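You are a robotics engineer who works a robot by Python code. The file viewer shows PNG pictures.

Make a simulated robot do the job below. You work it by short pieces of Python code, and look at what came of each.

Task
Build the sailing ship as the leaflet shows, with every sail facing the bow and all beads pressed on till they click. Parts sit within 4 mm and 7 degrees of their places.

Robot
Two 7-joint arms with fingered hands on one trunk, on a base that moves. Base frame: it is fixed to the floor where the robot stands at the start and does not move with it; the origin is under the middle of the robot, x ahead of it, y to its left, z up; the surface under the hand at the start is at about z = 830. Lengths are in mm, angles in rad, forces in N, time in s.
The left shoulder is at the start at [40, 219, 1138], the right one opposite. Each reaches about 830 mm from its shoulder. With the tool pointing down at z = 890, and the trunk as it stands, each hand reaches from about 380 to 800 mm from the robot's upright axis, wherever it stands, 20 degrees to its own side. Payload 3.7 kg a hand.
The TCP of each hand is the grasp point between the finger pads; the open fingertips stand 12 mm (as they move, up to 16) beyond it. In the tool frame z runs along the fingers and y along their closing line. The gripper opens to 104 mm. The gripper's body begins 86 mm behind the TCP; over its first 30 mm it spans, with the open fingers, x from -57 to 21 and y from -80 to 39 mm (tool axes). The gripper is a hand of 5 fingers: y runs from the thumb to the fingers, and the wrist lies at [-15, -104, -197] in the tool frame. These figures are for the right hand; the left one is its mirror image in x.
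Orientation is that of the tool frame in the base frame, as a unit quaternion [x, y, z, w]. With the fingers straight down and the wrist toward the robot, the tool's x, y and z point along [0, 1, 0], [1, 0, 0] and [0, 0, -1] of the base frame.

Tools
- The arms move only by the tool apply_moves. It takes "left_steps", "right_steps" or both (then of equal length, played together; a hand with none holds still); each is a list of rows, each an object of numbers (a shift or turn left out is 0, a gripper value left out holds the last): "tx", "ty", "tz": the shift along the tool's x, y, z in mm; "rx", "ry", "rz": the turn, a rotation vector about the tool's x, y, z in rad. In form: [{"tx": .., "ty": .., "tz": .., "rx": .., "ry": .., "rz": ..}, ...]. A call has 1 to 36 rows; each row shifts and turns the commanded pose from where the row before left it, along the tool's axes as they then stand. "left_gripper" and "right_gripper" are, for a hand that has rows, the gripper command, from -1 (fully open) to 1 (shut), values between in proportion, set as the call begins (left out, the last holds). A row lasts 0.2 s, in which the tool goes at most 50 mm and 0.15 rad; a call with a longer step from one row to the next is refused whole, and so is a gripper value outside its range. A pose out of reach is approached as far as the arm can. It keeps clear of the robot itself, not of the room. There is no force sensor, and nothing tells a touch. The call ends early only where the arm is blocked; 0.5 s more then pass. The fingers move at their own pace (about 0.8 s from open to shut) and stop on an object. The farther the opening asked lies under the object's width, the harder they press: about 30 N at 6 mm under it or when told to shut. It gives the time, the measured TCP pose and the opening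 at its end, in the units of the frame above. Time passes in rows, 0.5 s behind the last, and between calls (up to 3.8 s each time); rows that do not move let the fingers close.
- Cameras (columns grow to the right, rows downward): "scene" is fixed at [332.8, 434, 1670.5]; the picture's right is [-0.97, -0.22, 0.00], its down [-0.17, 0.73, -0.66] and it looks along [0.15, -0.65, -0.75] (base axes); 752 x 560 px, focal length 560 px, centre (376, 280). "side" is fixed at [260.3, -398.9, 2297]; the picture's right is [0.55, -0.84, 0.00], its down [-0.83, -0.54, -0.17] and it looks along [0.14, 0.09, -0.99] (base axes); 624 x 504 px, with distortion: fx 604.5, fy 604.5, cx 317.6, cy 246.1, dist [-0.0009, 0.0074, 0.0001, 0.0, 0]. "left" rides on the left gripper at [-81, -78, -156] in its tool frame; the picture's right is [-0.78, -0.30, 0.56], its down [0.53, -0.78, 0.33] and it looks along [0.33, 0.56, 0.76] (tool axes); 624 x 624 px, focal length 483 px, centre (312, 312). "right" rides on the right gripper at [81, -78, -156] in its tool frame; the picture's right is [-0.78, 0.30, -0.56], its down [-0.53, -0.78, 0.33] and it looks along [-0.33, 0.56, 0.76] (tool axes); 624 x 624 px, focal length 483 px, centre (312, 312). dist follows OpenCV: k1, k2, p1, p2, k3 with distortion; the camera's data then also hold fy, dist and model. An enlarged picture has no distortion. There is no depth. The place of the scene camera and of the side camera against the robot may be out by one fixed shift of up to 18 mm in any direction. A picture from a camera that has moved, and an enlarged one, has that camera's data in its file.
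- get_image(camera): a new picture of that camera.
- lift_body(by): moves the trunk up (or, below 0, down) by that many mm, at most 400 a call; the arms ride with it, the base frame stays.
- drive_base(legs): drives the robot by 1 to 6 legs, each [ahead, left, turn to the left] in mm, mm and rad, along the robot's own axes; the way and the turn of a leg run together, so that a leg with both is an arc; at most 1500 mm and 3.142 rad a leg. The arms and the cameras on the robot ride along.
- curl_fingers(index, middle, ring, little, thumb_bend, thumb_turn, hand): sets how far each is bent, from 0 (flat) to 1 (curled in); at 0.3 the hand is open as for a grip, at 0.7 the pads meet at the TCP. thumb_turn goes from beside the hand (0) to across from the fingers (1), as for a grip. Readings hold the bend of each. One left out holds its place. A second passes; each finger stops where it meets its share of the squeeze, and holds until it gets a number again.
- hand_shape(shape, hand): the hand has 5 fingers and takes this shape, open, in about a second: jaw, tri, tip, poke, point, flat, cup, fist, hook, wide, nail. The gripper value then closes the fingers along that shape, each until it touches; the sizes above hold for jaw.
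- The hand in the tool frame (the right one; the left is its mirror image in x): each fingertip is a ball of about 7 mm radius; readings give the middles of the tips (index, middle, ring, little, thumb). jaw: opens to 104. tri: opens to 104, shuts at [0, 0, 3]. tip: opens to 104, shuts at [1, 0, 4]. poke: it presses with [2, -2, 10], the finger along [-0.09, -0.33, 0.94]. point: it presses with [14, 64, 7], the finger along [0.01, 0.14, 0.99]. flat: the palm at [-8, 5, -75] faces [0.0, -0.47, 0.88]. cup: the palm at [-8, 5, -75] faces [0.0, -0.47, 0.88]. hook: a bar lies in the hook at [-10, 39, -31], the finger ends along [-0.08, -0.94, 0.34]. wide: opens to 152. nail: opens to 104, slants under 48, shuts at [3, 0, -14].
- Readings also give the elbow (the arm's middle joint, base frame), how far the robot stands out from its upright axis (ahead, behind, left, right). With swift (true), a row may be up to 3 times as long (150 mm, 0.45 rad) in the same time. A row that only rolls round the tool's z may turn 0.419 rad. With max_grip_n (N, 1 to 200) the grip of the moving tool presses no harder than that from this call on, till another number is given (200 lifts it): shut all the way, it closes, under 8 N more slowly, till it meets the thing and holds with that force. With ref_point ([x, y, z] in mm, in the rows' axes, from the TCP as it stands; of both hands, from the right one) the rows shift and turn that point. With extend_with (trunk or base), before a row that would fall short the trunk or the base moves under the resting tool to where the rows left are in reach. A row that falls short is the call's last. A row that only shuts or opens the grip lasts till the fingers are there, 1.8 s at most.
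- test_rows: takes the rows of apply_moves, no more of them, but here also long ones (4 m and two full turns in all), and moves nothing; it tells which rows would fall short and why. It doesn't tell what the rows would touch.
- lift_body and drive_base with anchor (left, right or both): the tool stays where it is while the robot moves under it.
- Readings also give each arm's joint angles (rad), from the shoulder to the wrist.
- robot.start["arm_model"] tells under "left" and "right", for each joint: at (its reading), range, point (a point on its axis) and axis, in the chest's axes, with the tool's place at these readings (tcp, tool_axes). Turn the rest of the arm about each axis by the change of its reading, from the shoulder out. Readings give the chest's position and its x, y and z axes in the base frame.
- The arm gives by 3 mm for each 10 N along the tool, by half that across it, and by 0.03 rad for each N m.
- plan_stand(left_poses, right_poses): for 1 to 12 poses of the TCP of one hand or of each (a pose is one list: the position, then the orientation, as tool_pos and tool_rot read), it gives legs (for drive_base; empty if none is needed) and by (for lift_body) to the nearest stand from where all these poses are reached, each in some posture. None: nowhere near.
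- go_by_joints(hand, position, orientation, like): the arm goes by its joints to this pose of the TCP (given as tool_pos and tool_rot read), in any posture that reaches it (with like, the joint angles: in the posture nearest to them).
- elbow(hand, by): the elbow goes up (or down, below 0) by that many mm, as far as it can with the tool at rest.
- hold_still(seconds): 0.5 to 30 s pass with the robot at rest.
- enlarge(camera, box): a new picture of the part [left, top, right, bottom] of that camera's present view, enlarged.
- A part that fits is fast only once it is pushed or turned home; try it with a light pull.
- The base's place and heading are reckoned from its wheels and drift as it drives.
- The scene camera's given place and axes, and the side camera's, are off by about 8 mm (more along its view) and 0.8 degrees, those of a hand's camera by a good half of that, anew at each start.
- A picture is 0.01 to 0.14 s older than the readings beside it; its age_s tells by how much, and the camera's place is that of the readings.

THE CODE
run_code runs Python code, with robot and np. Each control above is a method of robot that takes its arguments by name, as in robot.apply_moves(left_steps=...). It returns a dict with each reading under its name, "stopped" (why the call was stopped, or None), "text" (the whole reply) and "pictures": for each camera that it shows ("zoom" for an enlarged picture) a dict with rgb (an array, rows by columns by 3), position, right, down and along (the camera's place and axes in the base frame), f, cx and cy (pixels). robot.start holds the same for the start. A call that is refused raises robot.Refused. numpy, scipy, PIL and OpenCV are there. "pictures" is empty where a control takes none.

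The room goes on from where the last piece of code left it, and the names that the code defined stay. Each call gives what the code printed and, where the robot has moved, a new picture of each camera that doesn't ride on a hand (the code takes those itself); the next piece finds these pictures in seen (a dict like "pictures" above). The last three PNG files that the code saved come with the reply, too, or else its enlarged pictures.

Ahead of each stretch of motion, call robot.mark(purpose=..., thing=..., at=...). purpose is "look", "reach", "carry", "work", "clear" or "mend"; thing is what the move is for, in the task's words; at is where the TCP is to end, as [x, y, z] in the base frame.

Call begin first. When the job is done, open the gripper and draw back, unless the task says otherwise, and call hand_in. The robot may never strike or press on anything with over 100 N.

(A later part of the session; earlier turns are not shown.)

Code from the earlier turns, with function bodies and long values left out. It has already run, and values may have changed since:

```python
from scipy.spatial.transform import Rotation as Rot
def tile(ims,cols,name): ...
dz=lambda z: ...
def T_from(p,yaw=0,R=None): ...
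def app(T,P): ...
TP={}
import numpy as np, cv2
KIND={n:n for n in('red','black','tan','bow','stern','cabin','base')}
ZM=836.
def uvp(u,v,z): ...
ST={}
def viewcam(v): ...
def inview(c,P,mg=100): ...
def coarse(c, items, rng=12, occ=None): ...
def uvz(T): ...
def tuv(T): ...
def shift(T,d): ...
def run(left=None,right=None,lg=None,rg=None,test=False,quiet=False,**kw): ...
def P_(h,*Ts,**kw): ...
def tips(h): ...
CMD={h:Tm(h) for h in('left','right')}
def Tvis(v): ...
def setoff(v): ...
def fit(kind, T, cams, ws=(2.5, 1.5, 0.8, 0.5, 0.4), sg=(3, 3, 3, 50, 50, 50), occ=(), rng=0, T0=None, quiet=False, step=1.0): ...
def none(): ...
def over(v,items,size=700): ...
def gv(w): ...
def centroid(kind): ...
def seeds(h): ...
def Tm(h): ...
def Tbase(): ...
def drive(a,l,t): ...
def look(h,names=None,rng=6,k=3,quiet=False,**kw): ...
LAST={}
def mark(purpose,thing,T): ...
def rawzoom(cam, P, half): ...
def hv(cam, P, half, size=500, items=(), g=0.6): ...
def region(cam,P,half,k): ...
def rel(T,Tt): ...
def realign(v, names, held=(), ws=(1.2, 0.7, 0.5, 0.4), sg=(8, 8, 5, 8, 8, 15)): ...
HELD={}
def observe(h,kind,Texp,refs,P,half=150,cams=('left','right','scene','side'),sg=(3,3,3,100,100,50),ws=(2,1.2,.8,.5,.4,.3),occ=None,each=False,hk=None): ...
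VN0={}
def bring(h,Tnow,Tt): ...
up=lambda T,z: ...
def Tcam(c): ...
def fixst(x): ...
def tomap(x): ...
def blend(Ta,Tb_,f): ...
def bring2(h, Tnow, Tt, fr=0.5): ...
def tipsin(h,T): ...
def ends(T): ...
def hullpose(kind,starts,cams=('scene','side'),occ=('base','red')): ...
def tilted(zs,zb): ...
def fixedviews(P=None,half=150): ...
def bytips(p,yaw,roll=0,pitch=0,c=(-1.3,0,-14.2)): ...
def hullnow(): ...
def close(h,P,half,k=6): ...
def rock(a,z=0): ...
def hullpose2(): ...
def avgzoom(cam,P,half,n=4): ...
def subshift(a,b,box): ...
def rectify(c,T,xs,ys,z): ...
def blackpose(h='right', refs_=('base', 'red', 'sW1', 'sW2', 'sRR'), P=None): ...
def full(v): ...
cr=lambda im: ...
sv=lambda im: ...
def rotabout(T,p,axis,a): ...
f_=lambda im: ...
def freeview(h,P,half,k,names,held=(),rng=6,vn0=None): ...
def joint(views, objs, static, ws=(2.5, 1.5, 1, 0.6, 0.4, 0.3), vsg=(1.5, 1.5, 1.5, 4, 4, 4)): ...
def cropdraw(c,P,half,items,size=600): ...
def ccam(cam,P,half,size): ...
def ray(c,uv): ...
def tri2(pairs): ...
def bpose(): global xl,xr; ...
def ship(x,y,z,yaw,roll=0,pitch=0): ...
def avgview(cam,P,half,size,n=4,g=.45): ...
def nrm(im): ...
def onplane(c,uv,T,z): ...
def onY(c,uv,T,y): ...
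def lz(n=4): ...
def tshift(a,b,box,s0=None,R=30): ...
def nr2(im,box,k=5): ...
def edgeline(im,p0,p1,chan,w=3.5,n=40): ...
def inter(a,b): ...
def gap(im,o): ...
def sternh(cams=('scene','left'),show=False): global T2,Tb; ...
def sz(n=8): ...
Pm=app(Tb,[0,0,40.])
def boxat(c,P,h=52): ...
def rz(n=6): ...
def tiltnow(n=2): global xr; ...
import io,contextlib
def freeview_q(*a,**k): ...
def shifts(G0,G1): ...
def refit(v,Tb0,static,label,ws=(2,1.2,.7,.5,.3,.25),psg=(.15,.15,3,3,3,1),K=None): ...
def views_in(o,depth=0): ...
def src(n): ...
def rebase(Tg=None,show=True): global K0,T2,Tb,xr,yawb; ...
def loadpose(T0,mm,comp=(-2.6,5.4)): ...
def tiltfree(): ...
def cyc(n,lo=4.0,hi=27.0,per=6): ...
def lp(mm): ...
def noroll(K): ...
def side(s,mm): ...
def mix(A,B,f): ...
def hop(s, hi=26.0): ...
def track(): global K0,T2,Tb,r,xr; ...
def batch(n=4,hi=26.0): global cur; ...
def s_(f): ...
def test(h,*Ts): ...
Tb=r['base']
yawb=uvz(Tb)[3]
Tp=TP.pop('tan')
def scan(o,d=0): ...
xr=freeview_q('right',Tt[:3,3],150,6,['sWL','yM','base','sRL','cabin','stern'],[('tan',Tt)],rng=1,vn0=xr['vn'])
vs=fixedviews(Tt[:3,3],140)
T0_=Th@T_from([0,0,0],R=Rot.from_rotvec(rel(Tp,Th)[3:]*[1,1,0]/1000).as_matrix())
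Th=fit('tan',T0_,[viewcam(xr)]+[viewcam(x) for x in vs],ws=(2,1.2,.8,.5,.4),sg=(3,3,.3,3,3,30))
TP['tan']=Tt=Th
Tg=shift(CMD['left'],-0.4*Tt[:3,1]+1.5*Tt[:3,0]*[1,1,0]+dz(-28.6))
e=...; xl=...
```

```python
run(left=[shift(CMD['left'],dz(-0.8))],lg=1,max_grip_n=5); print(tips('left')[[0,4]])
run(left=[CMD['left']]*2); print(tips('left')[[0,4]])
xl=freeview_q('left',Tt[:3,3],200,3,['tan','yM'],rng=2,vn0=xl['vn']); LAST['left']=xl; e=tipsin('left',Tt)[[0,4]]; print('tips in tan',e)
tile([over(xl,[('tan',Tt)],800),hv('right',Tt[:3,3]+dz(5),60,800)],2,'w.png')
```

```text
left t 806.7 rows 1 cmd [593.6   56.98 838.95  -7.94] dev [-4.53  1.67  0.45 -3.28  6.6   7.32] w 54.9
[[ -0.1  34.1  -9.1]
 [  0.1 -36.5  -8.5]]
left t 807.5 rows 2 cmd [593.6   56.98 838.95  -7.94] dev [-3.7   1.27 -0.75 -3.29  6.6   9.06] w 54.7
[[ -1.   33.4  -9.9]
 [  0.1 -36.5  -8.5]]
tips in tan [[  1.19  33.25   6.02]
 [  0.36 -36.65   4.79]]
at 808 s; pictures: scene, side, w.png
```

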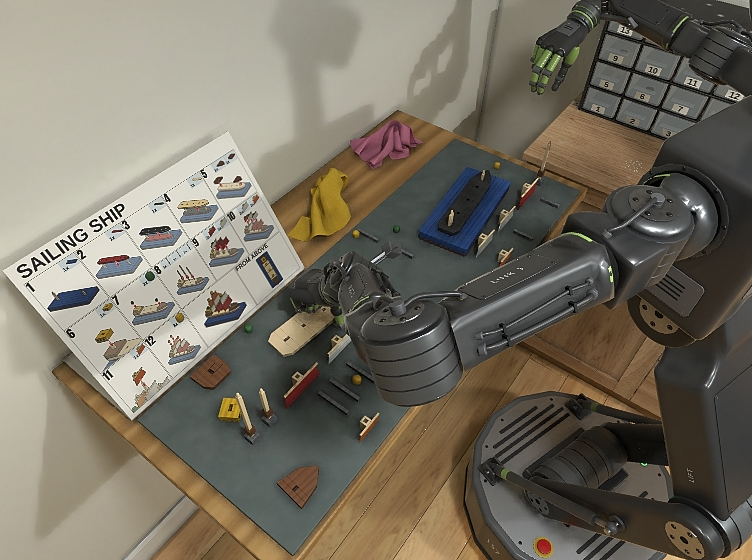

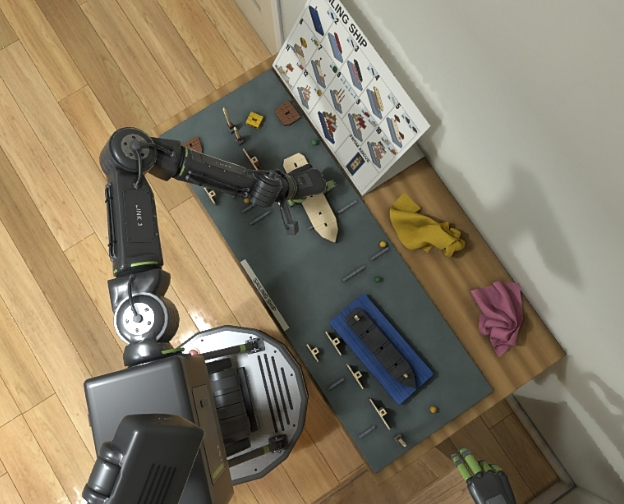

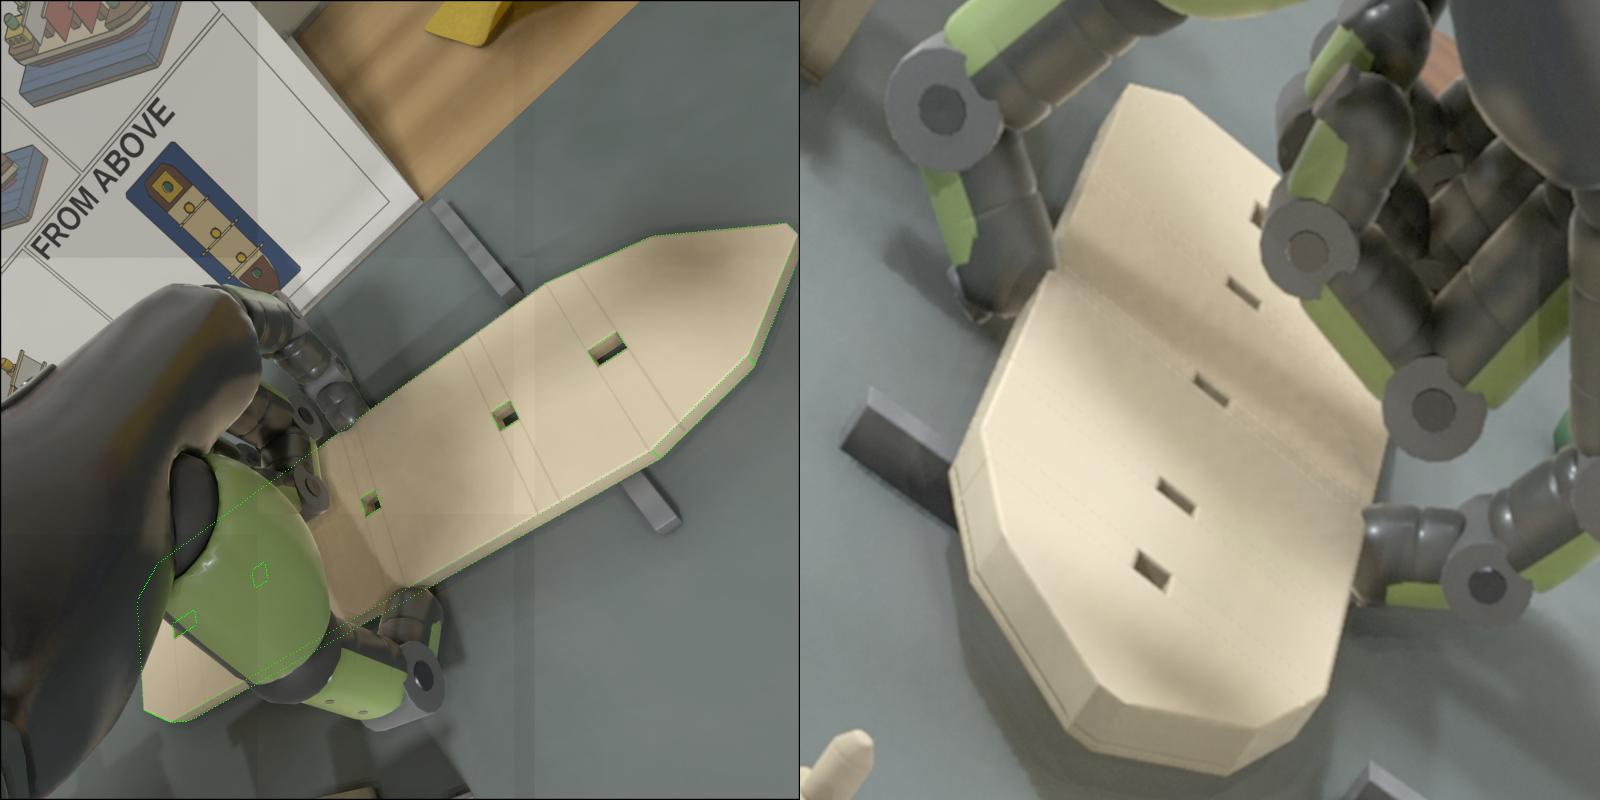

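```python
mark('carry','tan deck',up(Tb,10))
run(left=[shift(CMD['left'],dz(z)) for z in(3,8,14,18)]); print(tips('left')[[0,4]])
Tp=TP.pop('tan'); HELD.pop('left',None)
xr=freeview_q('right',Tp[:3,3]+dz(10),150,6,['sWL','yM','base','sRL','cabin','stern'],[('tan',up(Tp,16))],rng=1,vn0=xr['vn'])
vs=fixedviews(Tp[:3,3],140)
Th=fit('tan',up(Tp,17),[viewcam(xr)]+[viewcam(x) for x in vs],ws=(6,4,3,2,1.2,.8,.5,.4),sg=(3,3,8,100,100,40)); print(rel(Th,Tp), rel(Th,T_from(Th[:3,3],np.arctan2(Th[1,0],Th[0,0]))))
tile([over(xr,[('tan',Th)],800),hv('right',Th[:3,3]+dz(5),60,800)],2,'w.png')
```

```text
left t 808.6 rows 4 cmd [593.6   56.98 856.95  -7.94] dev [-4.11  1.2   0.05 -2.91  3.8   9.07] w 54.7
[[ -1.   33.4  -9.9]
 [  0.1 -36.5  -8.5]]
fit tan d [  0.24   1.28  -1.41  13.2  -25.35  -1.82] sd [0.1  0.05 0.07 3.49 0.65 0.57] n [626, 333, 511] mad [0.127, 0.176, 0.273]
[  0.24   1.28  15.59  13.2  -25.35  -1.82] [  0.     0.     0.    22.56 -68.52   0.77]
at 809 s; pictures: scene, side, w.png
```

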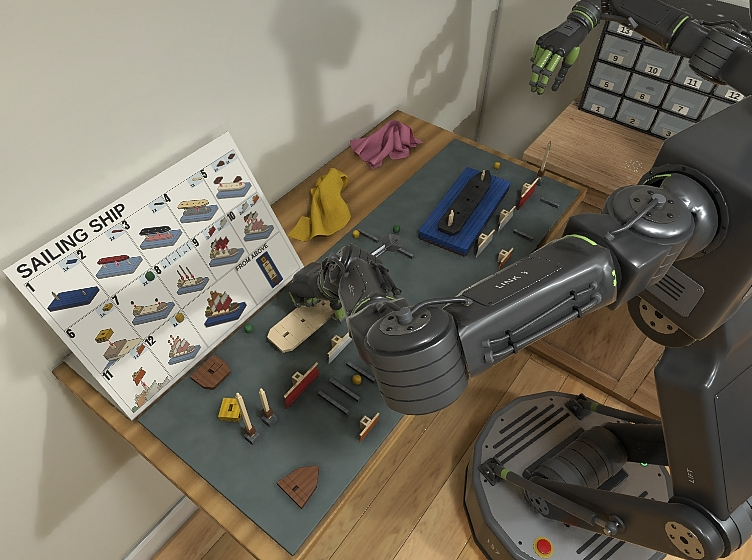

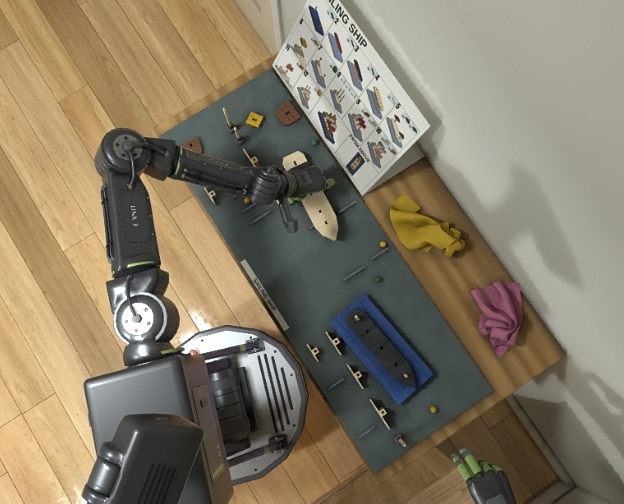

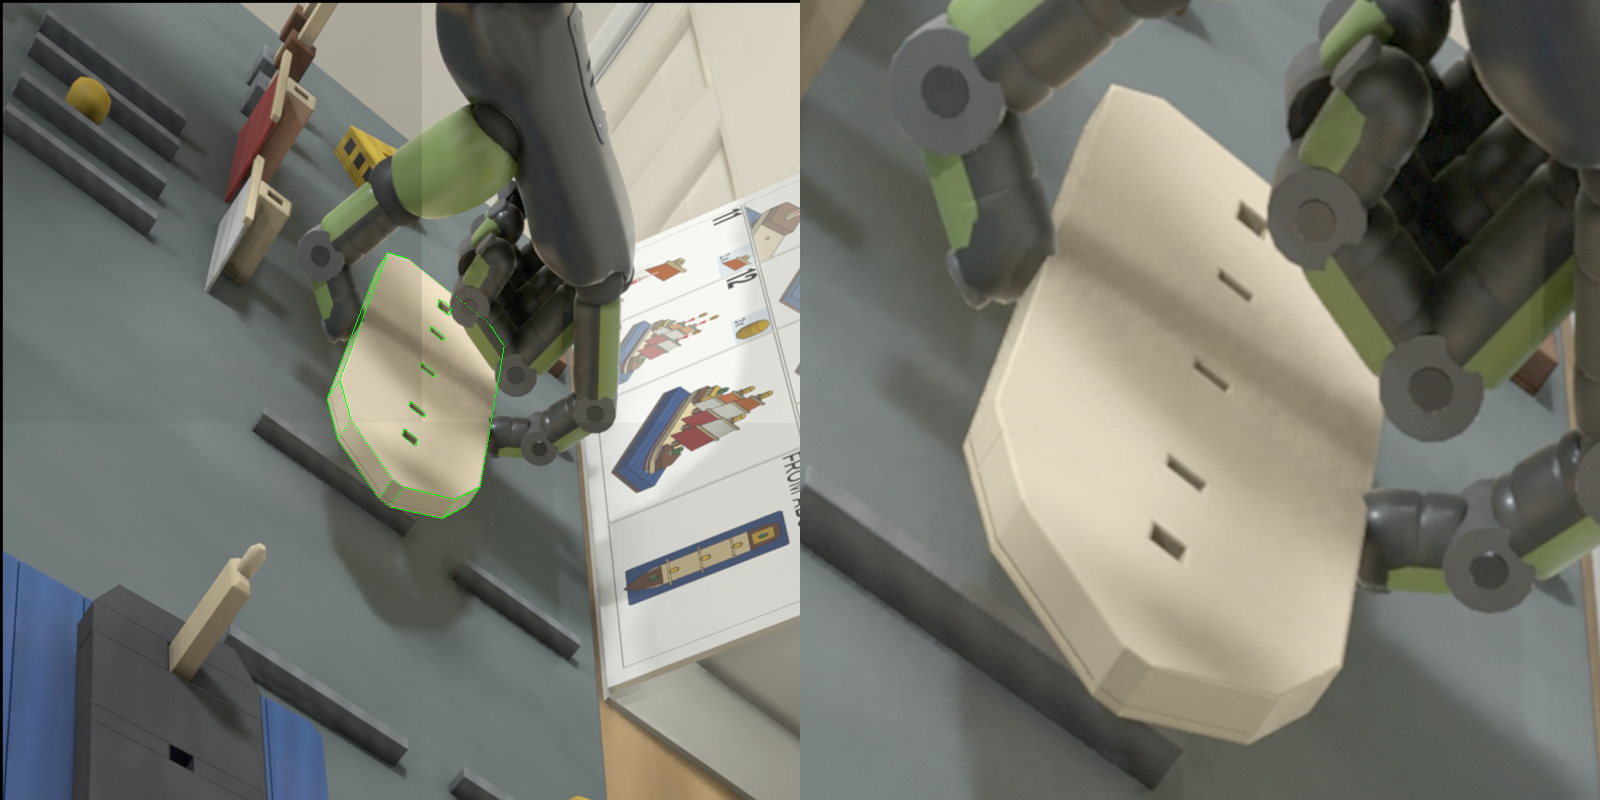

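```python
def inhand(h,kind,T,half=200,k=3,sg=(3,3,3,40,40,20),ws=(3,2,1.2,.8,.5,.3),P=None):
    # pose of the held part in the tool frame, from the hand's own camera alone
    x=region(h,T[:3,3] if P is None else P,half,k); x['vn']=np.zeros(6); Tv=Tvis(x)
    if h in HELD: T=Tv@HELD[h]
    Tn=fit(kind,T,[viewcam(x)],ws=ws,sg=sg,rng=0 if h in HELD else 3); HELD[h]=np.linalg.inv(Tv)@Tn
    print('held',rel(HELD[h],np.eye(4))[:3],'tips in part',app(np.linalg.inv(HELD[h]),tips(h))[[0,4]].round(1).tolist()); return x,Tn
x,Tn=inhand('left','tan',Th)
print(rel(Tn,Th))
tile([over(x,[('tan',Tn)],800)],1,'w.png')
```

```text
fit tan d [ 0.68 -0.33  4.09  3.19  4.63  1.62] sd [0.06 0.08 0.13 3.77 1.79 0.83] n [425] mad [0.03]
held [-0.28 -0.03 -3.57] tips in part [[1.2, 33.5, 5.8], [-0.2, -36.4, 5.5]]
[ 0.68 -0.33  4.09  3.19  4.63  1.62]
at 809 s; pictures: w.png
```

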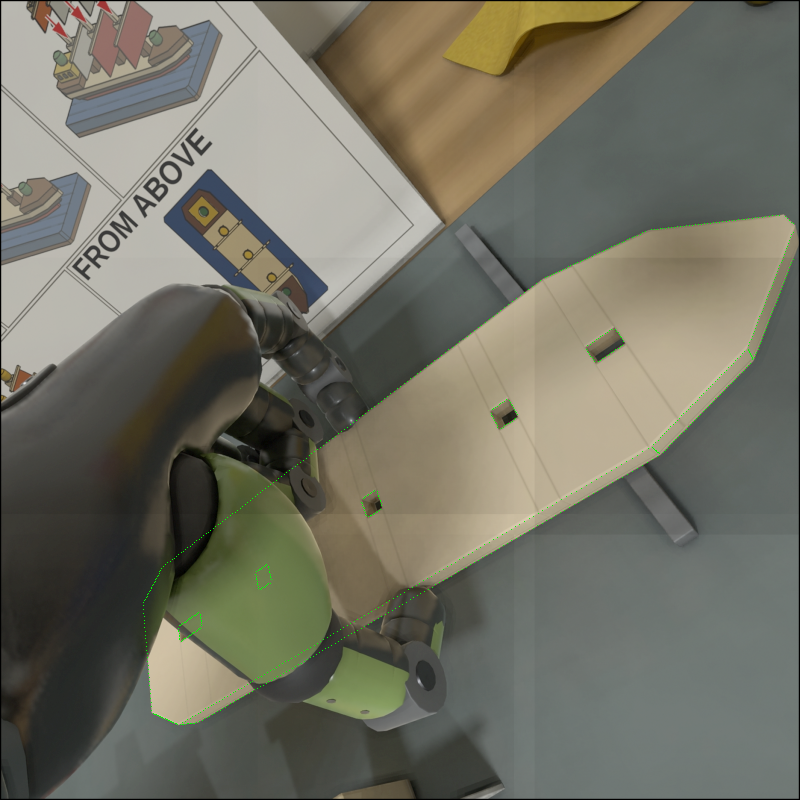

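```python
Tt=up(Tb,64); Tc=bring('left',Tn,Tt); print(tuv(Tc))
mark('carry','tan deck',shift(Tc,dz(-48)))
run(left=P_('left',shift(CMD['left'],dz(92)+np.array(uvp(0,-20,0))),shift(Tc,dz(22)+np.array(uvp(5,40,0))),shift(Tc,dz(10)),Tc,vmax=36,acc=7,vend=5,rnd=20))
print(tips('left')[[0,4]])
def see(h,kind,Texp,st,P=None,half=150,other='right',sg=(3,3,3,40,40,20),ws=(3,2,1.2,.8,.5,.3),fixed=(),rng=3,k=5,bsg=(1,1,.05,.3,.3,8)):
    # joint fit of the base and a held part from the hand cameras
    global Tb,xl,xr,yawb
    P=Pm if P is None else P; vs=[]
    if h in HELD:
        x=region(h,P,half+30,3); x['vn']=np.zeros(6); Tn=fit(kind,Tvis(x)@HELD[h],[viewcam(x)],ws=(2.5,1.5,.8,.5,.3),sg=(2,2,2,40,40,20),quiet=True); HELD[h]=np.linalg.inv(Tvis(x))@Tn
        s,z=coarse(viewcam(x),[(KIND[n],TP[n]) for n in st if inview(viewcam(x),TP[n][:3,3],30)],max(rng,6),[(kind,Tn)]); x['vn'][:2]-=s
        with contextlib.redirect_stdout(io.StringIO()): realign(x,st,[(kind,Tn)],ws=(2.5,1.5,1,.6,.4),sg=(3,3,3,6,6,6))
        Texp=Tvis(x)@HELD[h]; vs.append(x)
    if other:
        y=freeview_q(other,P,half,k,st,[(kind,Texp)],rng=2,vn0=LAST[other]['vn']); vs.append(y)
    for c in fixed:
        y=region(c,P,half,6); y['vn']=VN0[c].copy()
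        with contextlib.redirect_stdout(io.StringIO()): realign(y,st,[(kind,Texp)],sg=(.5,.5,.5,.5,.5,.5))
        vs.append(y)
    onb=[n for n in st if n in ONB]; objs=dict(base=['base',Tb,bsg,None],part=[kind,Texp,sg,None])
    for n in onb: objs[n]=[KIND[n],ONB[n],(.1,.1,.05,1,1,2),'base']
    with contextlib.redirect_stdout(io.StringIO()):
        q=joint(vs,objs,[n for n in st if n!='base' and n not in ONB],ws=ws)
    print('base moved',rel(q['base'],Tb)[[0,1,5]]); setbase(q['base'])
    for v_ in vs:
        if v_['cam'] in('left','right'): LAST[v_['cam']]=v_; setoff(v_)
    if h in HELD: HELD[h]=np.linalg.inv(Tvis(LAST[h]))@q['part']
    print(kind,'on base',rel(q['part'],Tb),'t',ST['time']); return q['part'],vs
def setbase(T):
    global Tb,yawb
    Tb=T; TP['base']=T; yawb=uvz(T)[3]
    for n in ONB: TP[n]=T@ONB[n]
ONB=dict(red=np.eye(4),black=up(np.eye(4),8)); setbase(Tb)
STAT=['base','black','sW1','sW2','sO2','sRR','yR','gM']
Th,vs=see('left','tan',Tt,STAT); print(ends(Th))
tile([over(v_,[('tan',Th),('base',Tb)],900) for v_ in vs],2,'w.png')
```

```text
[ 524.53 -342.03  919.64    6.06]
left t 813.7 rows 20 cmd [ 524.53 -342.03  919.64    6.06] dev [-1.14  1.27  0.46 -1.37  8.83  6.78] w 54.7
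[[ -1.   33.4  -9.9]
 [  0.1 -36.5  -8.5]]
base moved [ 0.   -0.02 -0.09]
tan on base [ -0.35   4.06  62.49  -4.51 -21.67   0.65] t 813.7
[[-0.33  4.   60.54]
 [-0.37  4.12 64.26]]
at 814 s; pictures: scene, side, w.png
```

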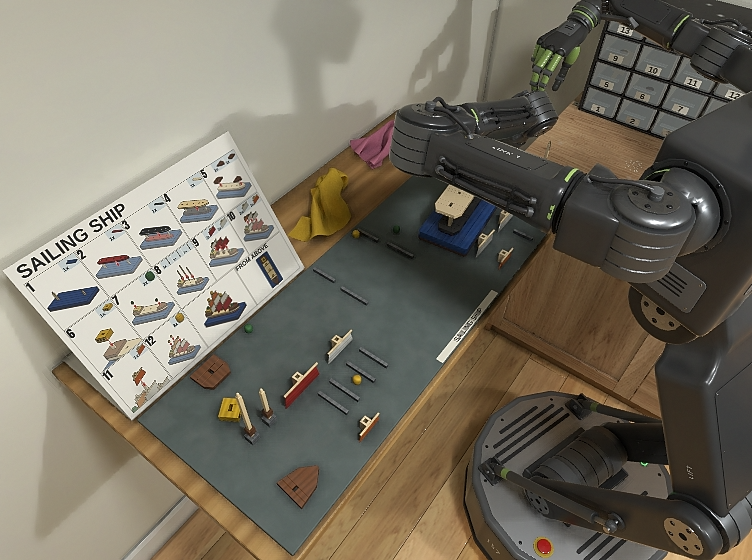

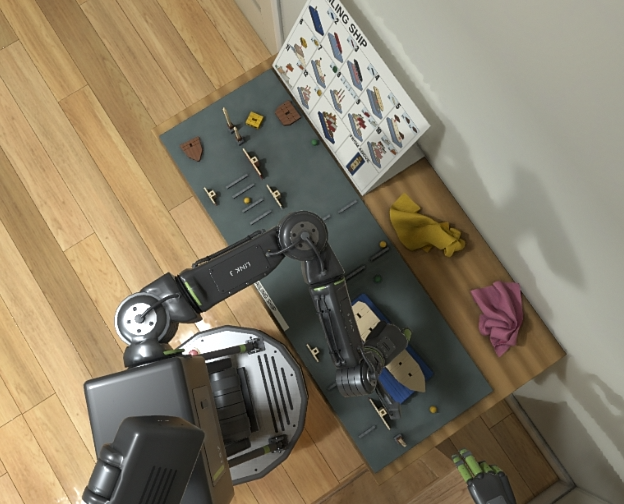

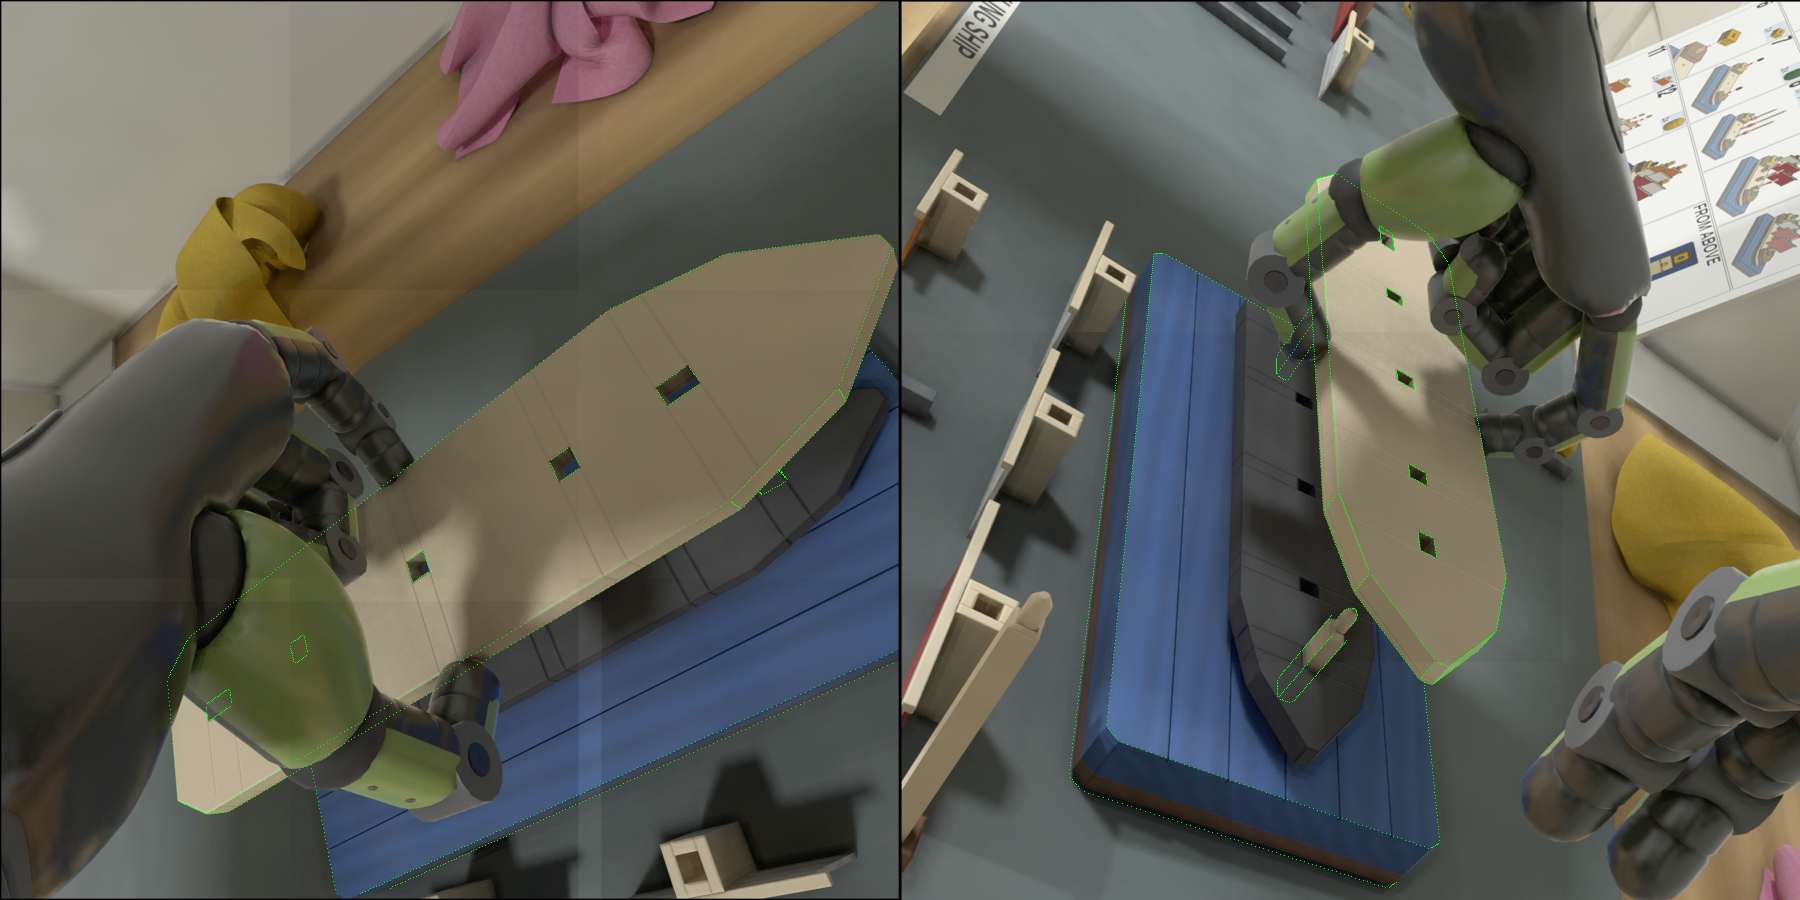

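```python
def tgt(z,pitch=0): return Tb@T_from([0,0,z],R=Rot.from_rotvec([0,pitch/1000,0]).as_matrix())
Tc=bring('left',Th,tgt(53.5,-8))
mark('carry','tan deck',shift(Tc,dz(-37)))
run(left=[mix(CMD['left'],shift(Tc,dz(7)),.5),shift(Tc,dz(6)),shift(Tc,dz(3)),Tc])
Th,vs=see('left','tan',tgt(53.5,-8),STAT); print(ends(Th))
tile([hv('scene',app(Tb,[-90,0,48.]),35,600,[('tan',Th),('base',Tb)]),hv('right',app(Tb,[0,0,48.]),110,600)],2,'w.png')
```

```text
left t 814.7 rows 4 cmd [ 520.55 -342.8   910.64    6.03] dev [-1.55  2.09  1.26 -1.39  8.07  7.24] w 54.7
base moved [ 0.04  0.02 -0.34]
tan on base [-0.14  0.33 54.08 -1.63 -1.9   0.99] t 814.7
[[-0.14  0.24 53.91]
 [-0.14  0.41 54.24]]
at 815 s; pictures: scene, side, w.png
```

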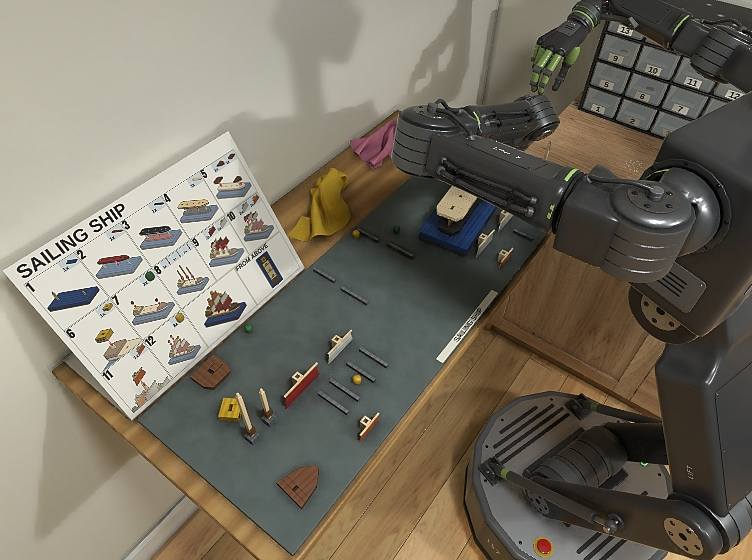

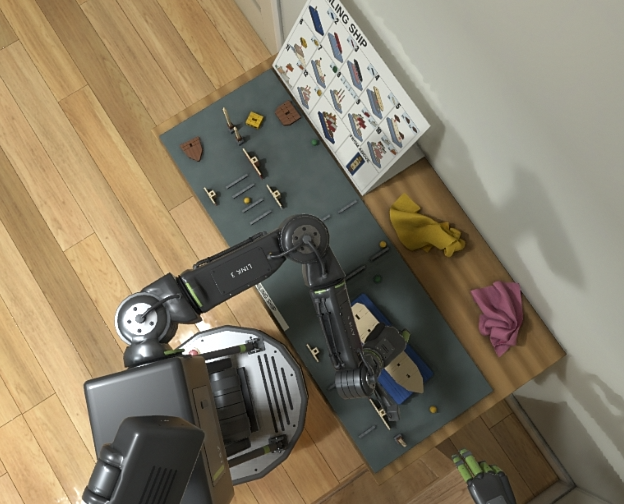

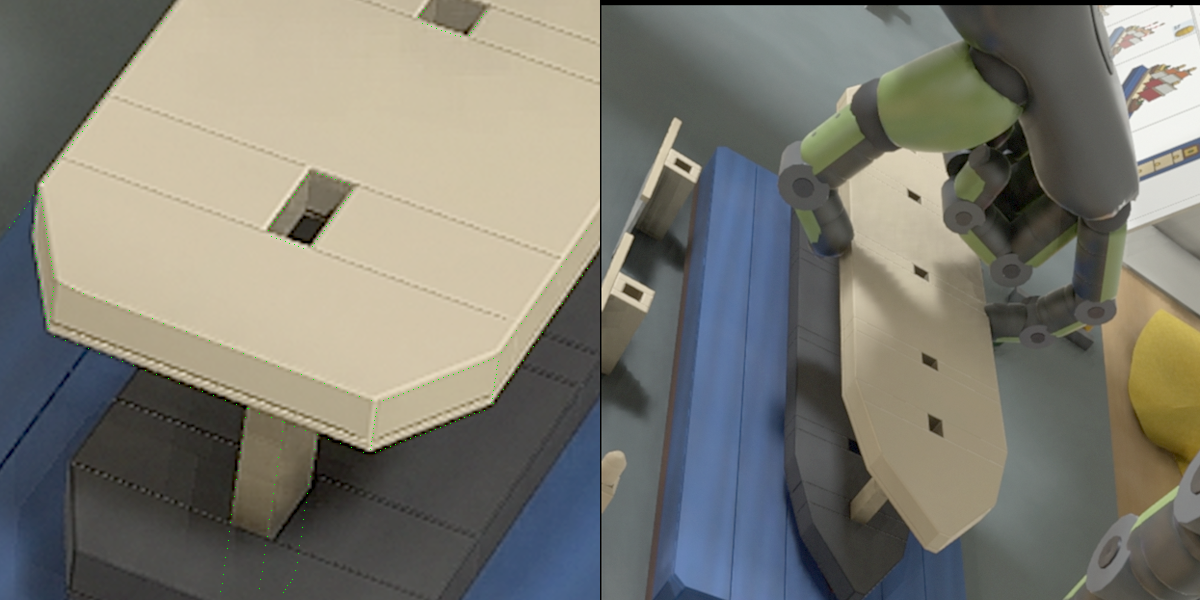

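```python
Tc=bring('left',Th,tgt(41.0,-8))
run(left=P_('left',Tc,vmax=4,acc=3,vend=3))
Th,vs=see('left','tan',tgt(41,-8),STAT); print(ends(Th))
tile([hv('scene',app(Tb,[-90,0,45.]),35,600,[('tan',Th),('base',Tb)]),hv('right',app(Tb,[0,0,40.]),110,600)],2,'w.png')
```

```text
left t 816.1 rows 5 cmd [ 520.24 -343.01  897.57    5.97] dev [-1.65  1.25  2.13 -1.97  7.34  6.52] w 54.7
base moved [-0.07  0.01  0.13]
tan on base [ 0.4  -0.88 41.63  2.16 13.92 -4.52] t 816.1
[[ 0.41 -0.48 42.88]
 [ 0.39 -1.25 40.49]]
at 816 s; pictures: scene, side, w.png
```

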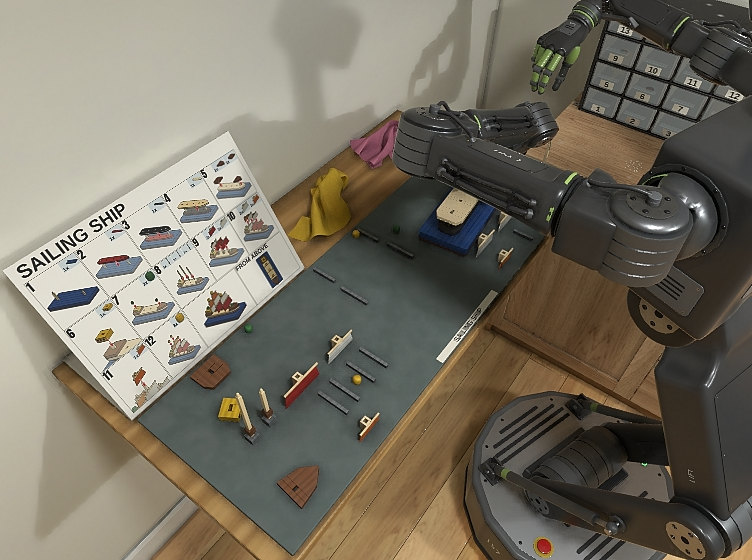

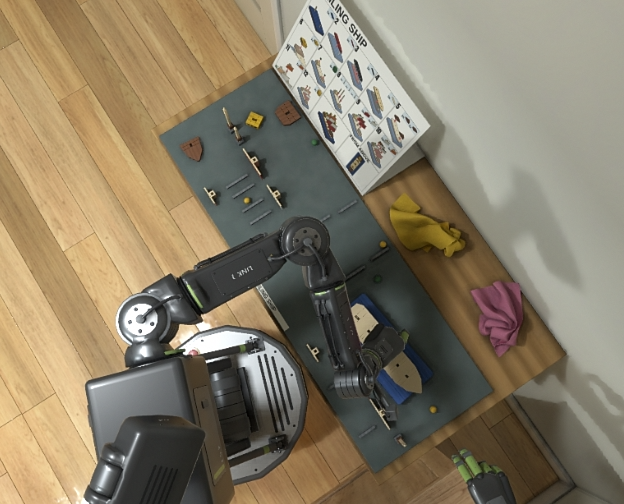

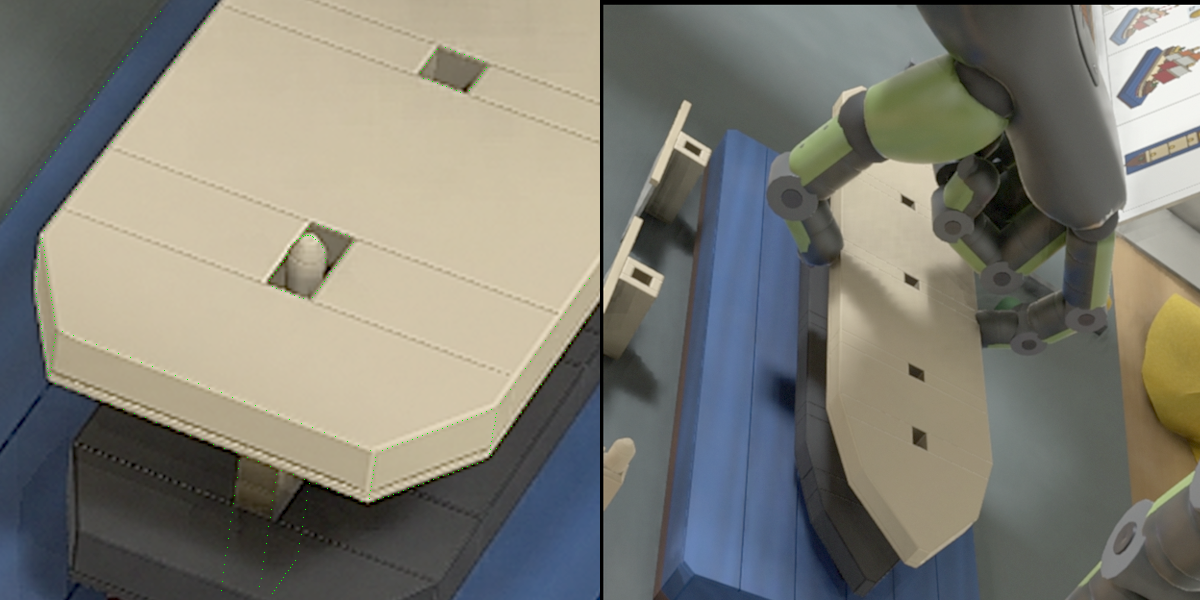

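```python
Tc=bring('left',Th,tgt(36.0,-8))
run(left=[mix(CMD['left'],shift(Tc,dz(5.2)),.6),shift(Tc,dz(4.8)),shift(Tc,dz(2.5)),Tc])
Th,vs=see('left','tan',tgt(36,-8),STAT); print(ends(Th))
tile([hv('scene',app(Tb,[-90,0,40.]),35,600,[('tan',Th),('base',Tb)]),hv('right',app(Tb,[40,0,36.]),70,600)],2,'w.png')
```

```text
left t 817.1 rows 4 cmd [ 521.07 -342.62  891.95    6.22] dev [-1.42  1.43  1.85  1.93  4.16 13.53] w 54.7
base moved [ 0.07 -0.02  0.05]
tan on base [  0.18   0.61  35.7    3.85 -27.77   9.39] t 817.1
[[ 0.21 -0.23 33.2 ]
 [ 0.14  1.38 37.98]]
at 817 s; pictures: scene, side, w.png
```

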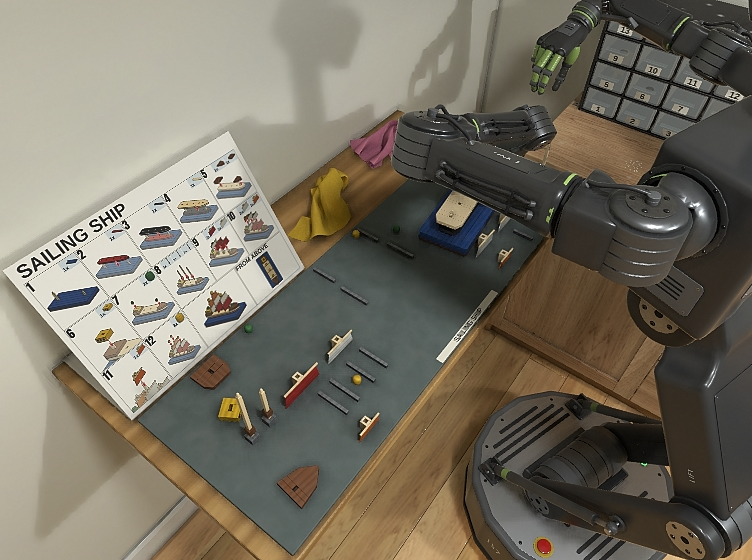

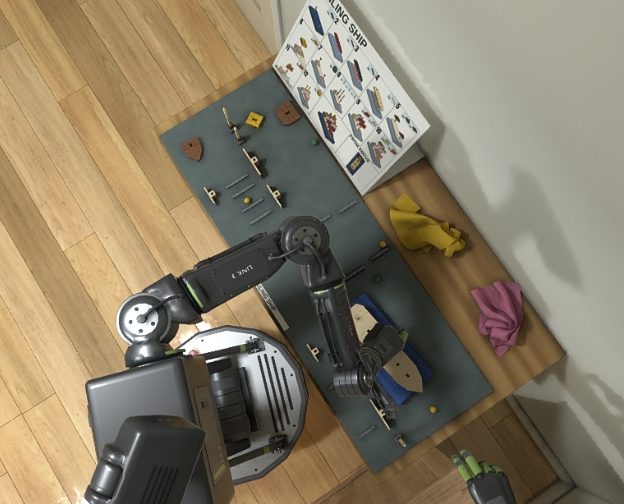

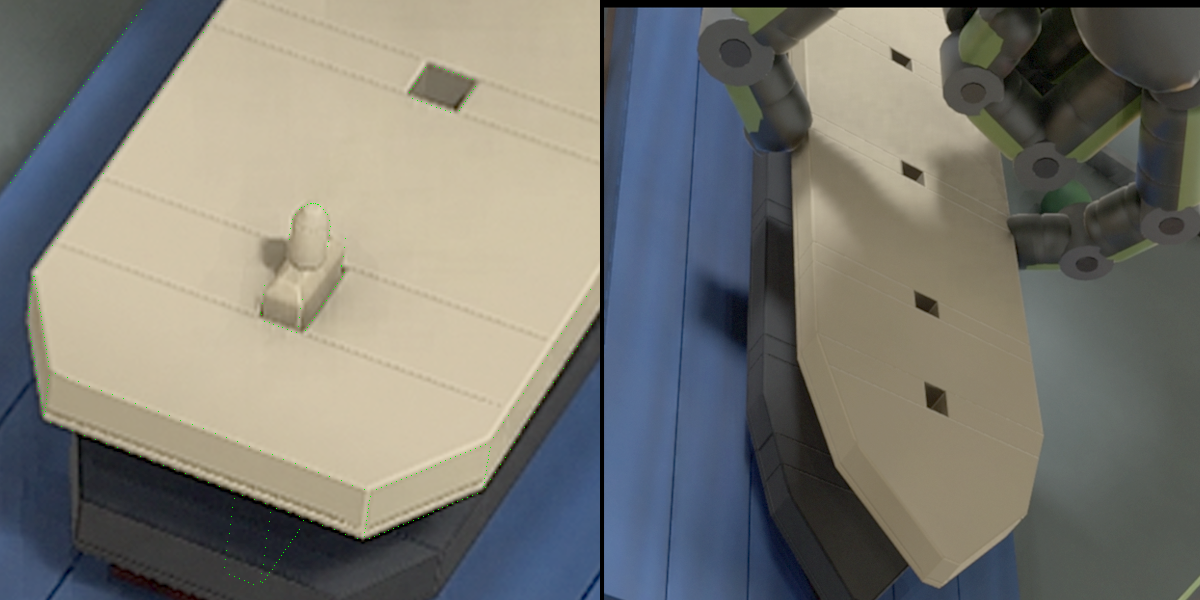

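```python
Tg_=blend(Th,tgt(35.0,-3),0.7); Tg_[2,3]=tgt(34.8)[2,3]
Tc=bring('left',Th,Tg_)
run(left=[mix(CMD['left'],Tc,.5),Tc])
Th,vs=see('left','tan',Tg_,STAT); print(ends(Th))
none()
```

```text
left t 817.6 rows 2 cmd [ 520.61 -342.46  891.04    5.85] dev [-1.87  0.87  1.76 -5.5   8.   10.35] w 54.7
base moved [ 0.06  0.02 -0.34]
tan on base [ -0.19   0.46  34.82   1.13 -26.02   5.04] t 817.6
[[-0.16  0.01 32.48]
 [-0.22  0.87 36.96]]
at 818 s; pictures: scene, side, n.png
```

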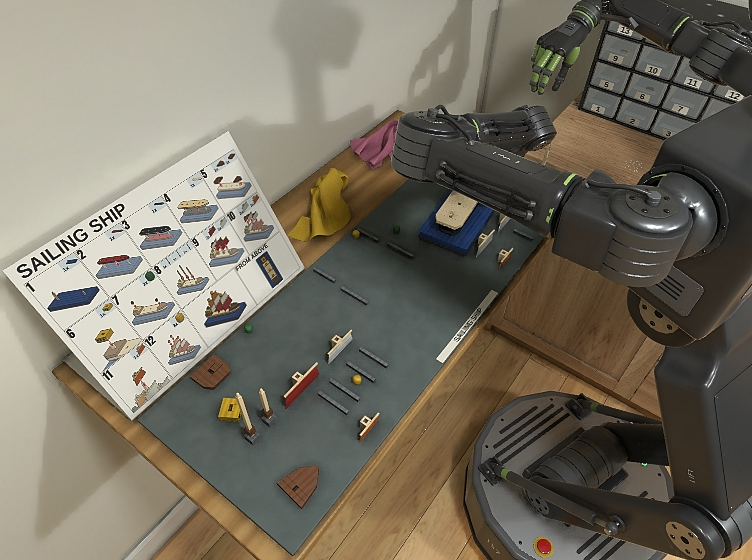

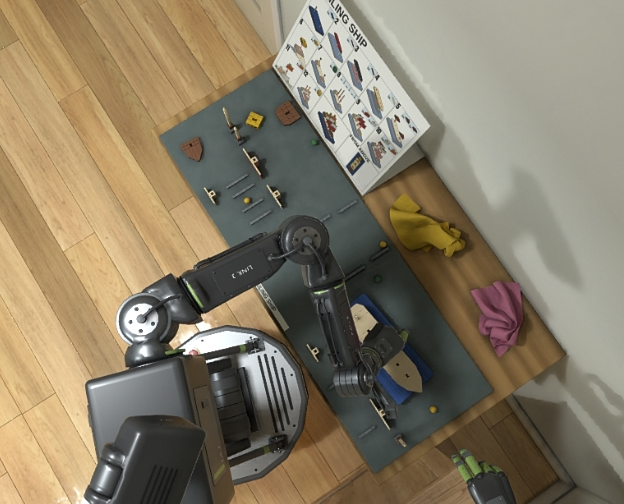

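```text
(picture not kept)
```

```python
Tg_=blend(Th,tgt(32.3,-3),0.9); Tg_[2,3]=tgt(32.3)[2,3]
Tc=bring('left',Th,Tg_)
run(left=[shift(mix(CMD['left'],Tc,.6),dz(1.2)),shift(Tc,dz(1.3)),Tc])
Th,vs=see('left','tan',Tg_,STAT); print(ends(Th))
none()
```

```text
left t 818.6 rows 3 cmd [ 520.19 -342.58  888.51    5.6 ] dev [-3.15  0.36  1.49 -1.61  6.62 10.45] w 54.4
base moved [-0.05  0.02  0.45]
tan on base [-0.27 -0.18 32.26 -6.26 -0.43 -3.68] t 818.6
[[-0.27  0.15 32.22]
 [-0.27 -0.48 32.3 ]]
at 819 s; pictures: scene, side, n.png
```

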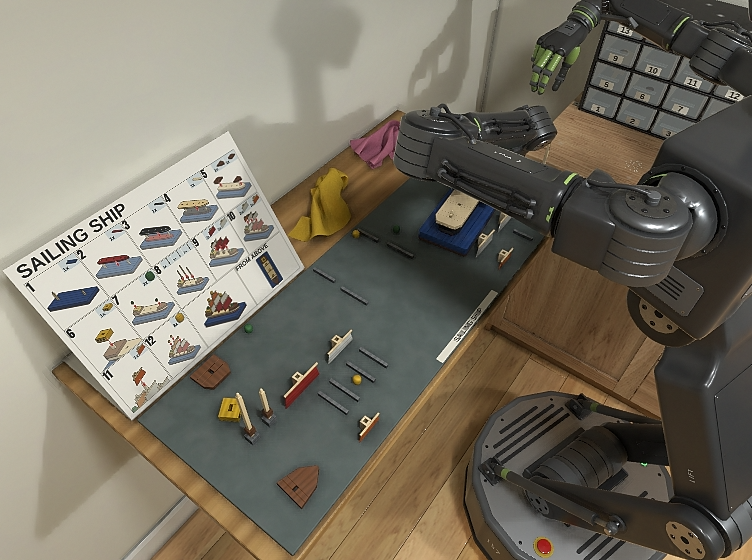

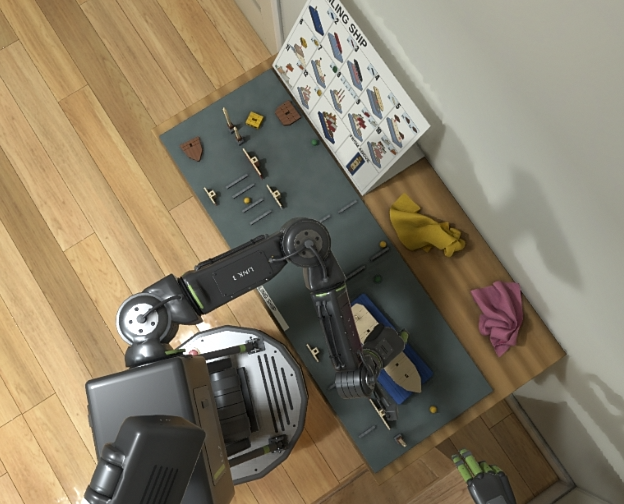

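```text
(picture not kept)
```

```python
for z in(28.3,24.0,15.3):
    a=rel(Th,Tb)
    if abs(a[4])>22: print('tilted, stop'); break
    Tg_=blend(Th,tgt(z,0),0.5); Tg_[:3,3]=(Th[:3,3]+tgt(z)[:3,3])/2; Tg_[2,3]=tgt(z)[2,3]
    Tc=bring('left',Th,Tg_)
    run(left=P_('left',Tc,vmax=3,acc=3,vend=2.5))
    Th,vs=see('left','tan',Tg_,STAT); print(ends(Th))
tile([hv('scene',app(Tb,[-90,0,25.]),40,600,[('tan',Th)]),hv('right',app(Tb,[20,0,22.]),110,600)],2,'w.png')
```

```text
left t 819.5 rows 3 cmd [ 520.32 -342.7   884.55    5.71] dev [-2.99  0.83  0.85 -2.22  9.7   8.6 ] w 54.4
base moved [0.1  0.5  1.01]
tan on base [  0.2   -0.86  28.46  -6.   -15.94  -6.09] t 819.5
[[ 0.21 -0.32 27.03]
 [ 0.19 -1.36 29.77]]
left t 820.4 rows 3 cmd [ 520.74 -342.51  880.08    5.89] dev [-1.49  1.47  0.82 -4.62  6.16  0.89] w 54.1
base moved [-0.09 -0.41 -1.46]
tan on base [-0.31  0.18 23.88  1.79 13.67  1.29] t 820.4
[[-0.31  0.07 25.11]
 [-0.32  0.29 22.76]]
left t 821.5 rows 4 cmd [ 520.67 -342.71  871.5     5.85] dev [-1.62  1.91  0.7   3.    3.34  1.38] w 54.0
base moved [ 0.01 -0.05  0.63]
tan on base [-0.27 -0.13 16.21  8.18  1.34 -1.95] t 821.5
[[-0.27  0.05 16.33]
 [-0.27 -0.28 16.1 ]]
at 822 s; pictures: scene, side, w.png
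```

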